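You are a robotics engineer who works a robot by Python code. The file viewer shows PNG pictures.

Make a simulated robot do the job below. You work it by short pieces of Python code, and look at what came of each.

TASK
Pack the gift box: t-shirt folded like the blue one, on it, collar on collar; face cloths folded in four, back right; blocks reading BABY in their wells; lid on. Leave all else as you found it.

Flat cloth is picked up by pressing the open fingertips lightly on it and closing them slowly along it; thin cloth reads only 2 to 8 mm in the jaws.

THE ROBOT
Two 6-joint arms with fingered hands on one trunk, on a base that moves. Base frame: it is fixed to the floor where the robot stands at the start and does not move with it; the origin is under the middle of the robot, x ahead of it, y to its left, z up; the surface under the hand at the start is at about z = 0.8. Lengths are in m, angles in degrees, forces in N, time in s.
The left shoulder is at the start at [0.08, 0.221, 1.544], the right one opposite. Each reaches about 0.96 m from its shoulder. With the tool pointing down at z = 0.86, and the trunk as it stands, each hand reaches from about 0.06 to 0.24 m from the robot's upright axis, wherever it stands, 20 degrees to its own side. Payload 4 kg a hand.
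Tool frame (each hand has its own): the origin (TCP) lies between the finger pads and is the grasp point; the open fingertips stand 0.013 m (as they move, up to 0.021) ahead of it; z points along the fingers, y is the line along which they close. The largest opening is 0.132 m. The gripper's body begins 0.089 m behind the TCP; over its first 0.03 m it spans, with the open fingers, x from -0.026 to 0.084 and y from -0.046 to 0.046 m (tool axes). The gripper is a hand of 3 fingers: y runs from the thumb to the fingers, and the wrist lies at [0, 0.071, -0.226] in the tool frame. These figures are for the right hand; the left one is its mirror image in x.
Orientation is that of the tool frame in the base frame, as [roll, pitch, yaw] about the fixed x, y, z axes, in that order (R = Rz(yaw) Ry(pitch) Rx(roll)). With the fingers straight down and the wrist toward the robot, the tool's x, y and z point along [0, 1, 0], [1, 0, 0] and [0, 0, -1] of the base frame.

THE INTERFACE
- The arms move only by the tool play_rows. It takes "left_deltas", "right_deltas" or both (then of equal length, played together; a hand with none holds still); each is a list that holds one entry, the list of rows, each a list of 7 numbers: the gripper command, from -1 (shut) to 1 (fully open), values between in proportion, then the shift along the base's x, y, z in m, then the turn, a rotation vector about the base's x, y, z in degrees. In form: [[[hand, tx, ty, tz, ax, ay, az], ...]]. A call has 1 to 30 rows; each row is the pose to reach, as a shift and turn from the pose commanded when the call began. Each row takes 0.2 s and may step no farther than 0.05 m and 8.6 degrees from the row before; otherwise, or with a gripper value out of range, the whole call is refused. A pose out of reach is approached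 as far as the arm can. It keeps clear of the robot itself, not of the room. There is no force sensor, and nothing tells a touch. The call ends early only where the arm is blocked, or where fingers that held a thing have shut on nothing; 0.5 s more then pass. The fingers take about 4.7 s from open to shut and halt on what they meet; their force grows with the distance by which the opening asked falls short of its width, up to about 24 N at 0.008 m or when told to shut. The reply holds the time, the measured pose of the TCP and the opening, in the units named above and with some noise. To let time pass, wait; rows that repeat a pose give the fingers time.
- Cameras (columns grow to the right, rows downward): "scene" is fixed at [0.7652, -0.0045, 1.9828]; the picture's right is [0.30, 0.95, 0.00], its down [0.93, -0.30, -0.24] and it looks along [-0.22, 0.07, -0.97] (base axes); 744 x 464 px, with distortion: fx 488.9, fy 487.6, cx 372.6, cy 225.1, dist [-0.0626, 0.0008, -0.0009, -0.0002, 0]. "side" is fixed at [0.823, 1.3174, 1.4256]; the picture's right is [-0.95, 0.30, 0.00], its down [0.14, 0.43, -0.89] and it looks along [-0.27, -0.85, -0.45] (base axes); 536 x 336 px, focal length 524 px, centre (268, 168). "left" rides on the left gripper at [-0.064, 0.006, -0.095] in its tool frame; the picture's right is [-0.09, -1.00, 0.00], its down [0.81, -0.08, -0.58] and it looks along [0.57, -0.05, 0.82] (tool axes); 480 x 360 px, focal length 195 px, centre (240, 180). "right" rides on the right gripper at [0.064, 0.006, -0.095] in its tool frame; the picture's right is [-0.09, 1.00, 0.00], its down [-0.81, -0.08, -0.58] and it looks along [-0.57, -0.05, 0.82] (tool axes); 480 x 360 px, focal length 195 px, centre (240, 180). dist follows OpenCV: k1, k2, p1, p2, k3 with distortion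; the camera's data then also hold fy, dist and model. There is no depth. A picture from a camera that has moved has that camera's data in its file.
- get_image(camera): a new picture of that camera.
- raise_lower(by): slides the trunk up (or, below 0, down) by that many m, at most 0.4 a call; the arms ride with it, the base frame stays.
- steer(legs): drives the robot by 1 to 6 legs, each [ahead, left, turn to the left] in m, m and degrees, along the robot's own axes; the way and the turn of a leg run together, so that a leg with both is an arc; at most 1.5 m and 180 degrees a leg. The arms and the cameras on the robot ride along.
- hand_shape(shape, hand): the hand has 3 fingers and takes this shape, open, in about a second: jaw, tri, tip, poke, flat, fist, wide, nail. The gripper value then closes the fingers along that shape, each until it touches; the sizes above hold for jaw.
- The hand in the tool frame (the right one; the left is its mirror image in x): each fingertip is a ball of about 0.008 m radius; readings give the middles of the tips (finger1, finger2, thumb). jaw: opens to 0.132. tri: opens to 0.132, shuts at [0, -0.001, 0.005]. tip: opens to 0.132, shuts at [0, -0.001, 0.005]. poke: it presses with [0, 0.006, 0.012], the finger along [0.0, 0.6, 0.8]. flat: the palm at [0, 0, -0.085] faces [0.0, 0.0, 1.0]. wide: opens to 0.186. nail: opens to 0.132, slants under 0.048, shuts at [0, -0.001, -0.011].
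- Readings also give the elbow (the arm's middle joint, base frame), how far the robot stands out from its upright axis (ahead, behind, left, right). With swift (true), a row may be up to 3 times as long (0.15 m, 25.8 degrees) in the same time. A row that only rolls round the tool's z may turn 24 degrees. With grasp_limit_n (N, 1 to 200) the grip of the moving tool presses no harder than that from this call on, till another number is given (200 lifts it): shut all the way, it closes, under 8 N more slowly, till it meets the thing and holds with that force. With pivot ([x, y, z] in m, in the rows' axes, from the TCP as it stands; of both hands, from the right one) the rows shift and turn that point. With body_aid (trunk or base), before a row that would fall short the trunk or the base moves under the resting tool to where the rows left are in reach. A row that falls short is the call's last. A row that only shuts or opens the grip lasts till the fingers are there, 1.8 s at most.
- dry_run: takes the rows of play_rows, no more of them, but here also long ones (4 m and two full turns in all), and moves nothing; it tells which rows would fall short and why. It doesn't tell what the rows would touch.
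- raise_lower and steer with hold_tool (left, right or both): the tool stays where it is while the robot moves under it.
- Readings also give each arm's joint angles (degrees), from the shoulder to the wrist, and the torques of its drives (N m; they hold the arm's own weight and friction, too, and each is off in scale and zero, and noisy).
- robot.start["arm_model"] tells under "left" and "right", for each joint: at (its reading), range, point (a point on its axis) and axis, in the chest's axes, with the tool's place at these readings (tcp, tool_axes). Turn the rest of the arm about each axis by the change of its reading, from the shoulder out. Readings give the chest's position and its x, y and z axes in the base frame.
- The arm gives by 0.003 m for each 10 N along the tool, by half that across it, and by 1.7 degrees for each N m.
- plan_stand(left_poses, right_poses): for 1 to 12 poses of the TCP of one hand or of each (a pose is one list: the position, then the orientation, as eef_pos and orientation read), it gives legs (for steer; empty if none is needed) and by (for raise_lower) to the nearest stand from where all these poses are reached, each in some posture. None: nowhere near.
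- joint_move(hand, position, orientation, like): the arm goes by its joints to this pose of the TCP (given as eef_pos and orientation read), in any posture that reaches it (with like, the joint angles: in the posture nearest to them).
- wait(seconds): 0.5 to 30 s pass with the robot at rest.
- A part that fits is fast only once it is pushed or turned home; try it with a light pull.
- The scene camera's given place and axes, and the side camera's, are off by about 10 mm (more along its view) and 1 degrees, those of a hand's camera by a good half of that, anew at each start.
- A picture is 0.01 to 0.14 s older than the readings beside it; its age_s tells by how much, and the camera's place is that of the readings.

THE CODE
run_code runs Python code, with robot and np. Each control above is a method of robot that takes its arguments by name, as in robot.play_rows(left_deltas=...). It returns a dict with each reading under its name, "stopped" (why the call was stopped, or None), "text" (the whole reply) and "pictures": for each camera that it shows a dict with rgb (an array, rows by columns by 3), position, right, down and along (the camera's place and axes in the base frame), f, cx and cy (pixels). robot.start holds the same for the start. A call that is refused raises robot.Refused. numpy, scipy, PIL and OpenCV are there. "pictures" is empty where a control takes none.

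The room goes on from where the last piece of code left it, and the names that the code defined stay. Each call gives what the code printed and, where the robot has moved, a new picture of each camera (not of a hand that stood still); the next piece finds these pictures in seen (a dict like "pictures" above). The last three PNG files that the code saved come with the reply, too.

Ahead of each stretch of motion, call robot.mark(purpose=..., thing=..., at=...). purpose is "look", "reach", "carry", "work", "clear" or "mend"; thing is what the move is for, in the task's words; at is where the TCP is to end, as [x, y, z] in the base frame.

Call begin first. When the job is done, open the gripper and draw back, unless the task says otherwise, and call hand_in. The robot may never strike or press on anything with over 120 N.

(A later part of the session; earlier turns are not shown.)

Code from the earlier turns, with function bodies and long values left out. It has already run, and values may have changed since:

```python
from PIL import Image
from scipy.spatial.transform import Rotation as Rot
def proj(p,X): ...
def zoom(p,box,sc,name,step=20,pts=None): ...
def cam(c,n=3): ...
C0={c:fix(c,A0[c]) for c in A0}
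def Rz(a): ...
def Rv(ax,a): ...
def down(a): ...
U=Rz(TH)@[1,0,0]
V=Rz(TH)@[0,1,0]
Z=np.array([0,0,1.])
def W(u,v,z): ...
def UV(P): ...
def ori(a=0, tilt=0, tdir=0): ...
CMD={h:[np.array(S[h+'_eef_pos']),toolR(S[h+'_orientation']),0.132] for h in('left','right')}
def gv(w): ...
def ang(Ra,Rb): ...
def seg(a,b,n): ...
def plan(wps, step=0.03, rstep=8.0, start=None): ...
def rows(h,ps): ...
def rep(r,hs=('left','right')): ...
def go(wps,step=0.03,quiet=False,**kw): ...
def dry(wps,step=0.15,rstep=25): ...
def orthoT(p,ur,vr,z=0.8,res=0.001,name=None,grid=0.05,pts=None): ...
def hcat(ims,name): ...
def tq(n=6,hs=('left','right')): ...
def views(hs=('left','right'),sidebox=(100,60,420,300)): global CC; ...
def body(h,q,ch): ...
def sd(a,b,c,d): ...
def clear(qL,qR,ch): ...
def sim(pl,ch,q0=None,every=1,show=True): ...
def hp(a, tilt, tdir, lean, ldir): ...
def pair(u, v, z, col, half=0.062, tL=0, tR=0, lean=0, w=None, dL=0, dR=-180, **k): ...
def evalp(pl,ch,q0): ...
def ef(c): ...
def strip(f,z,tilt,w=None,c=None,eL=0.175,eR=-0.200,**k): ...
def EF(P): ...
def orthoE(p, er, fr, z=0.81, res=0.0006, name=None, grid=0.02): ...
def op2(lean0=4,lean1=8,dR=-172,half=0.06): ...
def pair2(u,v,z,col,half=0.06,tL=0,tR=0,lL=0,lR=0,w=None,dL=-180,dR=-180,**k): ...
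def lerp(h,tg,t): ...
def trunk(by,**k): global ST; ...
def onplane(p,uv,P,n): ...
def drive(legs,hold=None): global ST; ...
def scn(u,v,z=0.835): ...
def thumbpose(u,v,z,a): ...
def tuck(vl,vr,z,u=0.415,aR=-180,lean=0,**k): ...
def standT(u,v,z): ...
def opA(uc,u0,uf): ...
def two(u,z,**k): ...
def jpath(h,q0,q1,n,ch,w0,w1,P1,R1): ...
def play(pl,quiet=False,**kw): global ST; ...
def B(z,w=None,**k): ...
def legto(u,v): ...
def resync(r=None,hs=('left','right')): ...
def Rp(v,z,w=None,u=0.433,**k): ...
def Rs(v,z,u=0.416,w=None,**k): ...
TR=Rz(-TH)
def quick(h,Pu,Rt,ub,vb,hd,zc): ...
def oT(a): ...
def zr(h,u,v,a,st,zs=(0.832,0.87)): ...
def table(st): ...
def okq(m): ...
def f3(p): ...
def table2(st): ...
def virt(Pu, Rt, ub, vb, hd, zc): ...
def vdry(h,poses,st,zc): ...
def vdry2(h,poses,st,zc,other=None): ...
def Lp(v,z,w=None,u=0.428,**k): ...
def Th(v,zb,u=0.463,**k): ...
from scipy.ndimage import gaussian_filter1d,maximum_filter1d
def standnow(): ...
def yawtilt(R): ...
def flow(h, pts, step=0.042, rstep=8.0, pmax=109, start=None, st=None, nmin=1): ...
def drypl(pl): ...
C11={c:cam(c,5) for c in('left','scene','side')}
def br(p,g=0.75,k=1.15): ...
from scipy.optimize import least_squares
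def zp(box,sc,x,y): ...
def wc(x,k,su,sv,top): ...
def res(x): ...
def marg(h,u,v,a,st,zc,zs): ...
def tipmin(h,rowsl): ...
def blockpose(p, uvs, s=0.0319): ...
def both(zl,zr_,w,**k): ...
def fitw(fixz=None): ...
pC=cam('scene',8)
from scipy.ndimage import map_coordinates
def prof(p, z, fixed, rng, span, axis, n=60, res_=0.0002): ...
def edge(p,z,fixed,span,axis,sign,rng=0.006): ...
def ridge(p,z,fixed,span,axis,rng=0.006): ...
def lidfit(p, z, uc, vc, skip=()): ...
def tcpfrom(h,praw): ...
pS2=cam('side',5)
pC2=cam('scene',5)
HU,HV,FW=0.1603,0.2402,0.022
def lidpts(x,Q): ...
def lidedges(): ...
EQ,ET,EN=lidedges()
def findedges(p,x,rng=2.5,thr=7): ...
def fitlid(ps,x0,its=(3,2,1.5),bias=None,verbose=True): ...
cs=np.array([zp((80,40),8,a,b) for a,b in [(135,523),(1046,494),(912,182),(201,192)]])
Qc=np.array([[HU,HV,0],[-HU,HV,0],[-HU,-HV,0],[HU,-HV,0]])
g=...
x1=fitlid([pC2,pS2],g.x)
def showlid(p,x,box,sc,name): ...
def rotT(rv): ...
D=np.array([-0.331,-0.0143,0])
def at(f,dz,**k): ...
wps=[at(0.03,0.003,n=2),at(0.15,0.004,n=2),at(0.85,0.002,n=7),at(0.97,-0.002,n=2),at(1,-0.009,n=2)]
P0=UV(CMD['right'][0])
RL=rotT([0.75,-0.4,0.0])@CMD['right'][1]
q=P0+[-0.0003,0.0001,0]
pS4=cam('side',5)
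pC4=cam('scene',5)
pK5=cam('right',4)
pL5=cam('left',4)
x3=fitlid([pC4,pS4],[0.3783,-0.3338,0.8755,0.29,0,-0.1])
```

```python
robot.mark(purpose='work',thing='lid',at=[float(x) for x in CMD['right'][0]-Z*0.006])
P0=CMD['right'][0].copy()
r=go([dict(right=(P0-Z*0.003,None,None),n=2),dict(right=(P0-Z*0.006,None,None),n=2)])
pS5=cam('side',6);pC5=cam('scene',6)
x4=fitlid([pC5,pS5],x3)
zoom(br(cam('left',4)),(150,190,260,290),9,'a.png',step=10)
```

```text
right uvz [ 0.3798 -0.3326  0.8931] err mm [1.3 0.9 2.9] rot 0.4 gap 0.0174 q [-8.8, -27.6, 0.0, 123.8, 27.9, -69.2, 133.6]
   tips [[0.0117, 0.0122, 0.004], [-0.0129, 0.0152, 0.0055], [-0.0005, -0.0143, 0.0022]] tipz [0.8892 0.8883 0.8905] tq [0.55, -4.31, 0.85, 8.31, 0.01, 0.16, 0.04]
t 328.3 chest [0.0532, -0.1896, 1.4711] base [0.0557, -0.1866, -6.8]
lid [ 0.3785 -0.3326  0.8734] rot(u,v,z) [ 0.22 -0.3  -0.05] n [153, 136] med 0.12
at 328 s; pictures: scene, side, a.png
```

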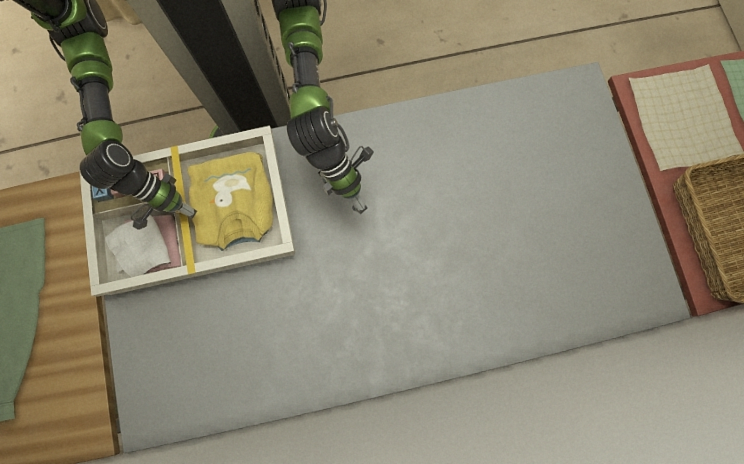

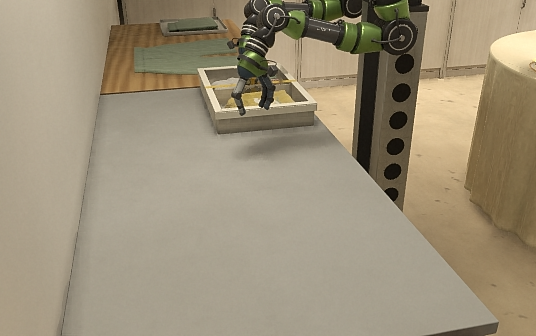

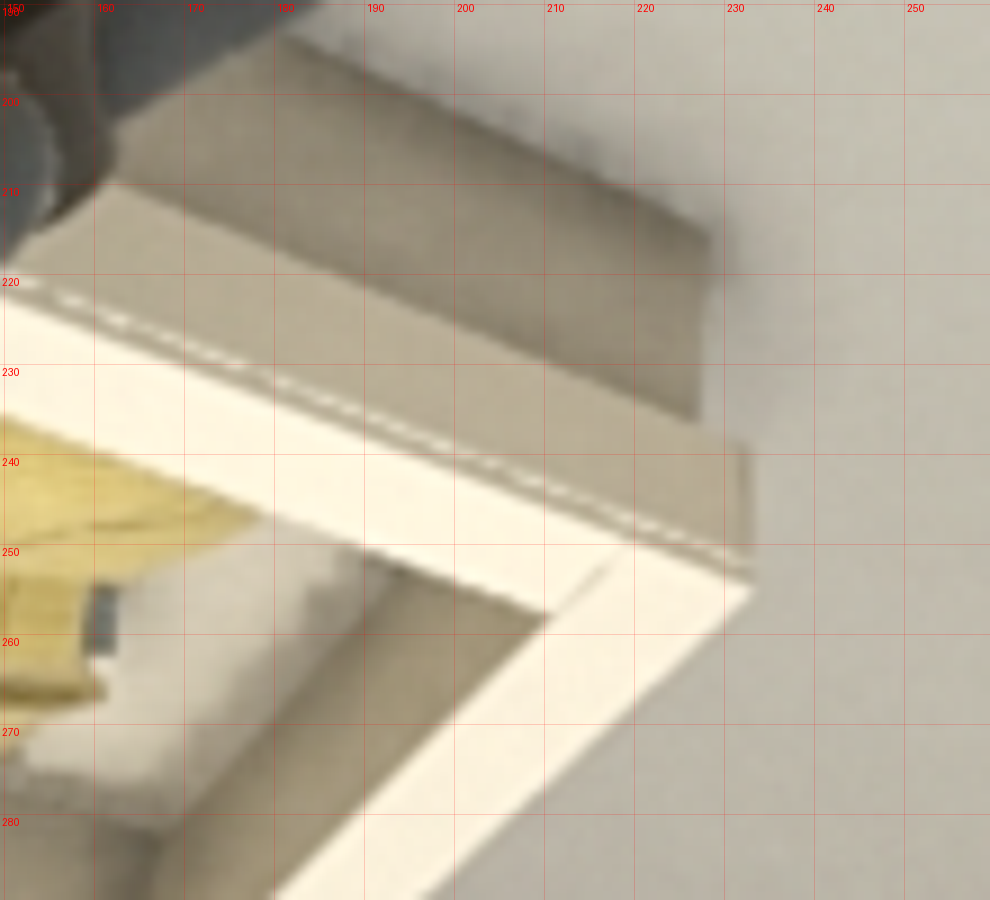

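```python
P0=UV(CMD['right'][0]);Lq=UV(CMD['left'][0])
wps=[dict(right=(W(P0[0],P0[1],P0[2]+0.0035),None,0.018),n=2),dict(right=(W(P0[0],P0[1],P0[2]+0.0035),None,0.046),n=5),
     dict(right=(W(P0[0],P0[1],0.912),None,0.056),n=2),dict(right=(W(P0[0],P0[1]-0.01,0.95),ori(-130),0.066),n=2),
     dict(right=(W(0.375,-0.47,0.99),ori(-135),0.088),left=(W(Lq[0]-0.005,Lq[1]+0.04,0.965),None,0.08),n=4),
     dict(right=(W(0.35,-0.66,1.0),ori(-145),0.116),left=(W(Lq[0]-0.01,Lq[1]+0.10,1.0),ori(-140),0.11),n=5)]
pl=plan(wps,0.045)
if drypl(pl):
    robot.mark(purpose='clear',thing='lid',at=[float(x) for x in W(0.35,-0.66,1.0)])
    r=play(pl)
    pS6=cam('side',6);pC6=cam('scene',8)
    x5=fitlid([pC6,pS6],x4)
    orthoT(pC6,(0.18,0.58),(-0.62,-0.05),z=0.85,res=0.0005,grid=0.05,name='a.png')
    zoom(pS6,(180,40,340,150),8,'b.png',step=0)
    hcat([Image.fromarray(C0['scene']['rgb']),Image.fromarray(pC6['rgb'])],'c.png')
```

```text
20 ["right hand would fall short: row 14, 15, 16, 17, 18, 19, 20 (row 14: the arm would meet the robot's body; short by 0.026 m and 1.0 degrees; the last pose is in reach with the trunk moved by 0.05 m; with body_aid the robot looks for a place from which the rows are in reach)"]
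at 328 s; pictures: scene, side
```

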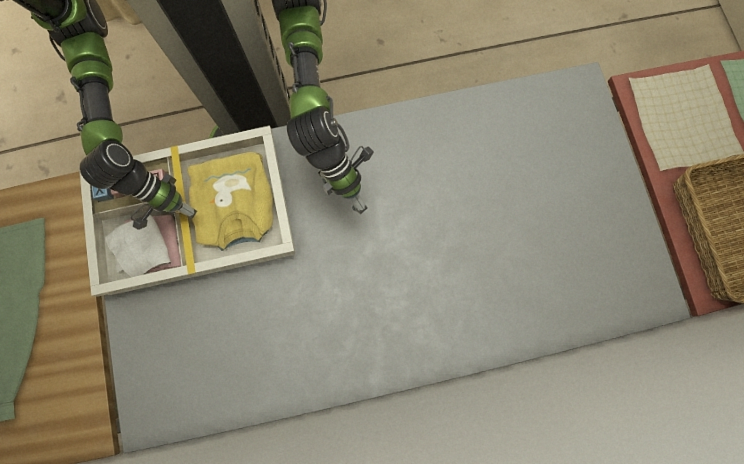

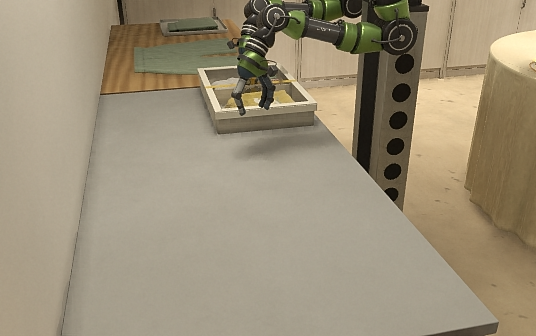

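```python
wps=wps[:3]+[dict(right=(W(P0[0]+0.01,P0[1]-0.005,0.945),ori(-130),0.066),n=2),
     dict(right=(W(0.47,-0.46,0.985),ori(-135),0.088),left=(W(Lq[0]+0.02,Lq[1]+0.04,0.96),None,0.08),n=4),
     dict(right=(W(0.50,-0.68,0.995),ori(-148),0.116),left=(W(Lq[0]+0.05,Lq[1]+0.10,0.99),ori(-140),0.11),n=5)]
pl=plan(wps,0.045)
if drypl(pl):
    robot.mark(purpose='clear',thing='lid',at=[float(x) for x in W(0.50,-0.68,0.995)])
    r=play(pl)
    pS6=cam('side',6);pC6=cam('scene',8)
    x5=fitlid([pC6,pS6],x4)
    orthoT(pC6,(0.18,0.58),(-0.62,-0.05),z=0.85,res=0.0005,grid=0.05,name='a.png')
    zoom(pS6,(180,40,340,150),8,'b.png',step=0)
    hcat([Image.fromarray(C0['scene']['rgb']),Image.fromarray(pC6['rgb'])],'c.png')
```

```text
20 ['every row is in reach']
left uvz [0.4995 0.15   0.9887] err mm [ 3.4 -0.7 -1.3] rot 0.2 gap 0.1096 q [16.3, -9.6, 0.0, 126.4, -16.5, -80.1, -156.8]
   tips [[-0.0116, 0.0629, 0.0056], [0.0115, 0.0629, 0.0049], [0.0002, -0.0637, 0.0037]] tipz [0.9832 0.9839 0.9849] tq [0.32, 6.07, -0.42, 7.95, -0.17, 0.42, 0.23]
right uvz [ 0.5019 -0.6809  0.9933] err mm [ 1.9 -0.9 -1.7] rot 0.6 gap 0.1172 q [43.7, 10.7, 0.0, 104.3, 40.2, -102.0, 115.4]
   tips [[0.0118, 0.0653, 0.005], [-0.0118, 0.0662, 0.0054], [0.0005, -0.0667, 0.0035]] tipz [0.9881 0.9879 0.9899] tq [-0.12, 16.84, 0.67, 11.29, 0.33, 0.61, 0.02]
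t 334.1 chest [0.0552, -0.1911, 1.471] base [0.0557, -0.1866, -6.8]
lid [ 0.3796 -0.3322  0.8737] rot(u,v,z) [ 0.23 -0.27  0.04] n [167, 145] med 0.12
at 334 s; pictures: scene, right, left, side, a.png, b.png, c.png
```

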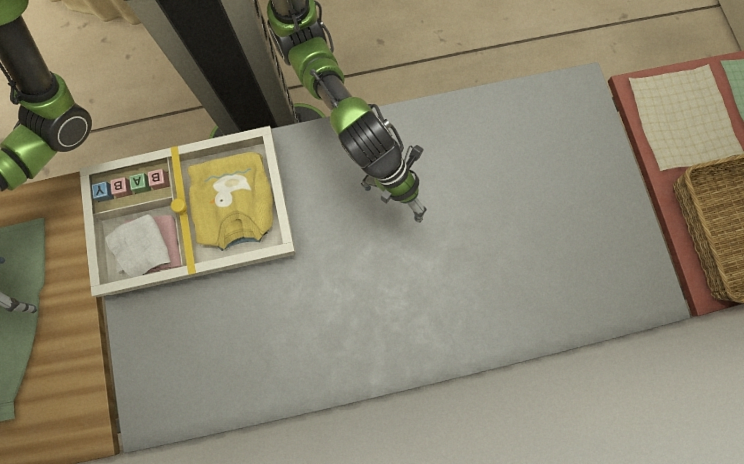

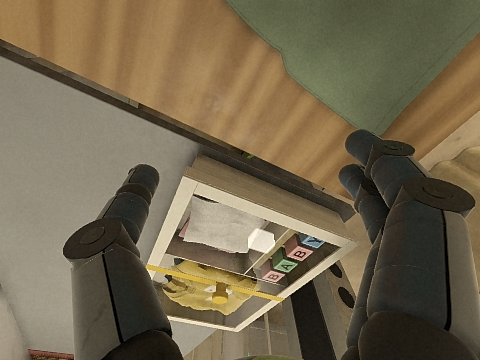

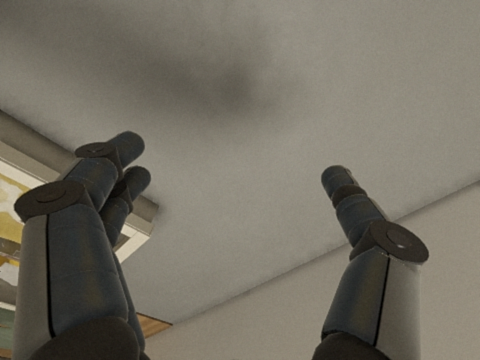

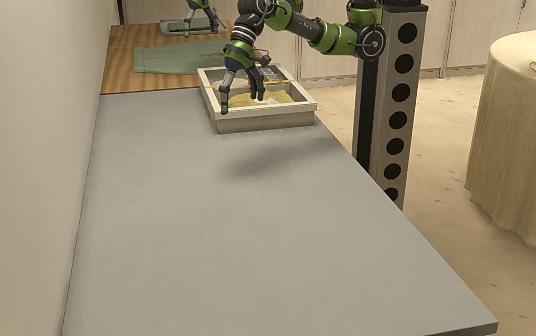

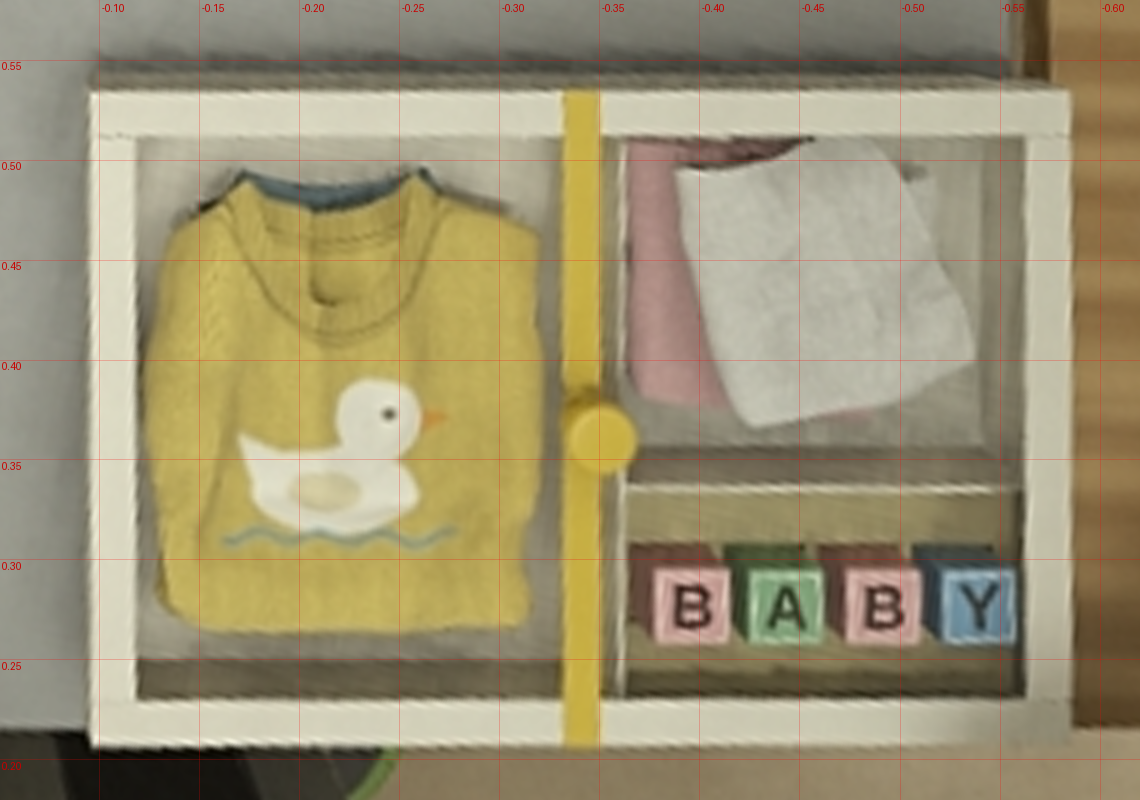

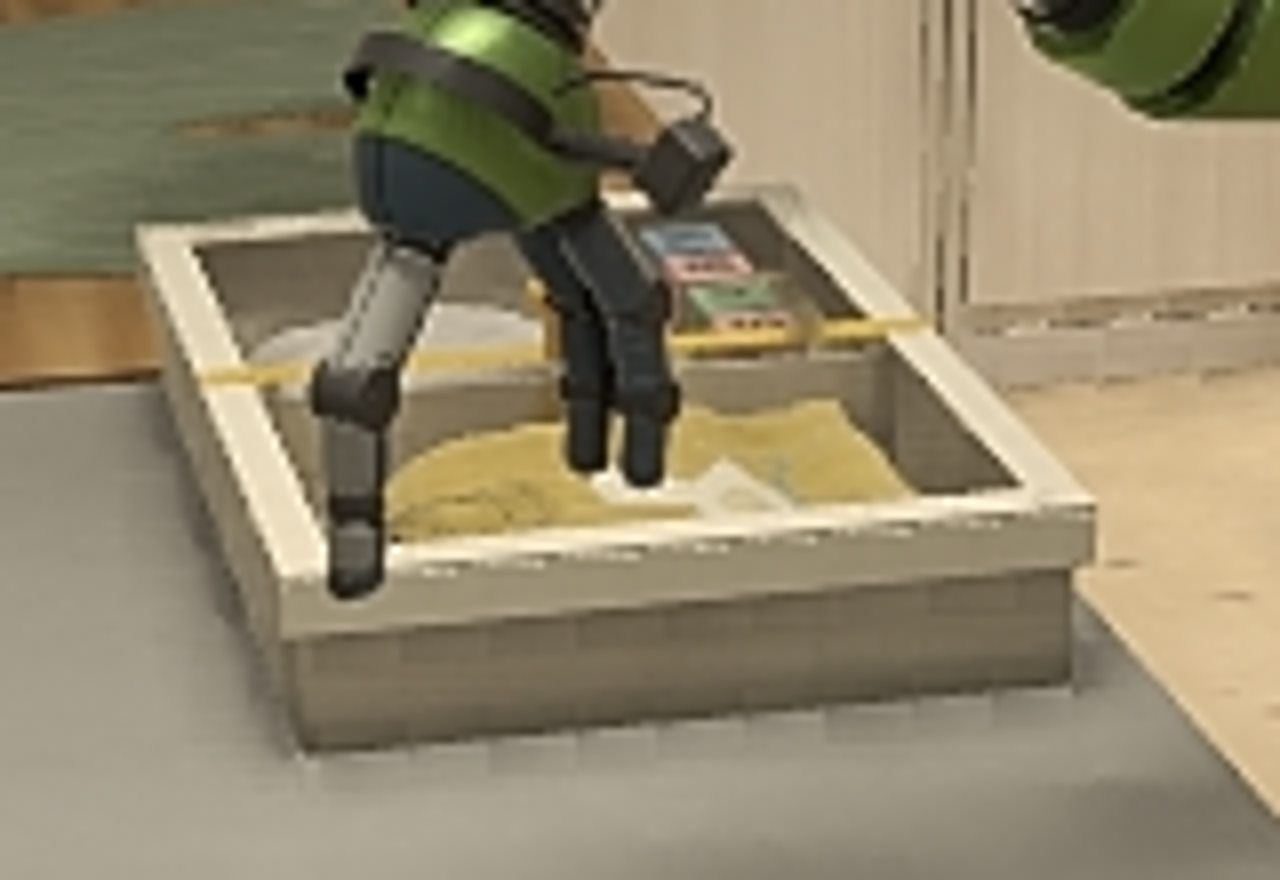

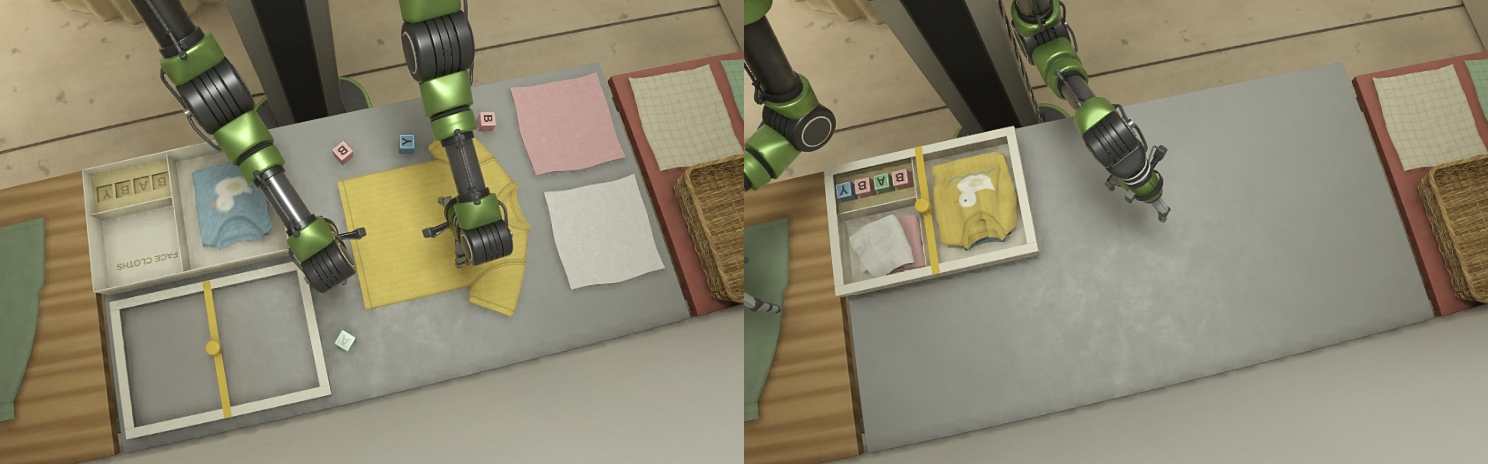

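Request:
hand_in()

```text
Handed in.
```

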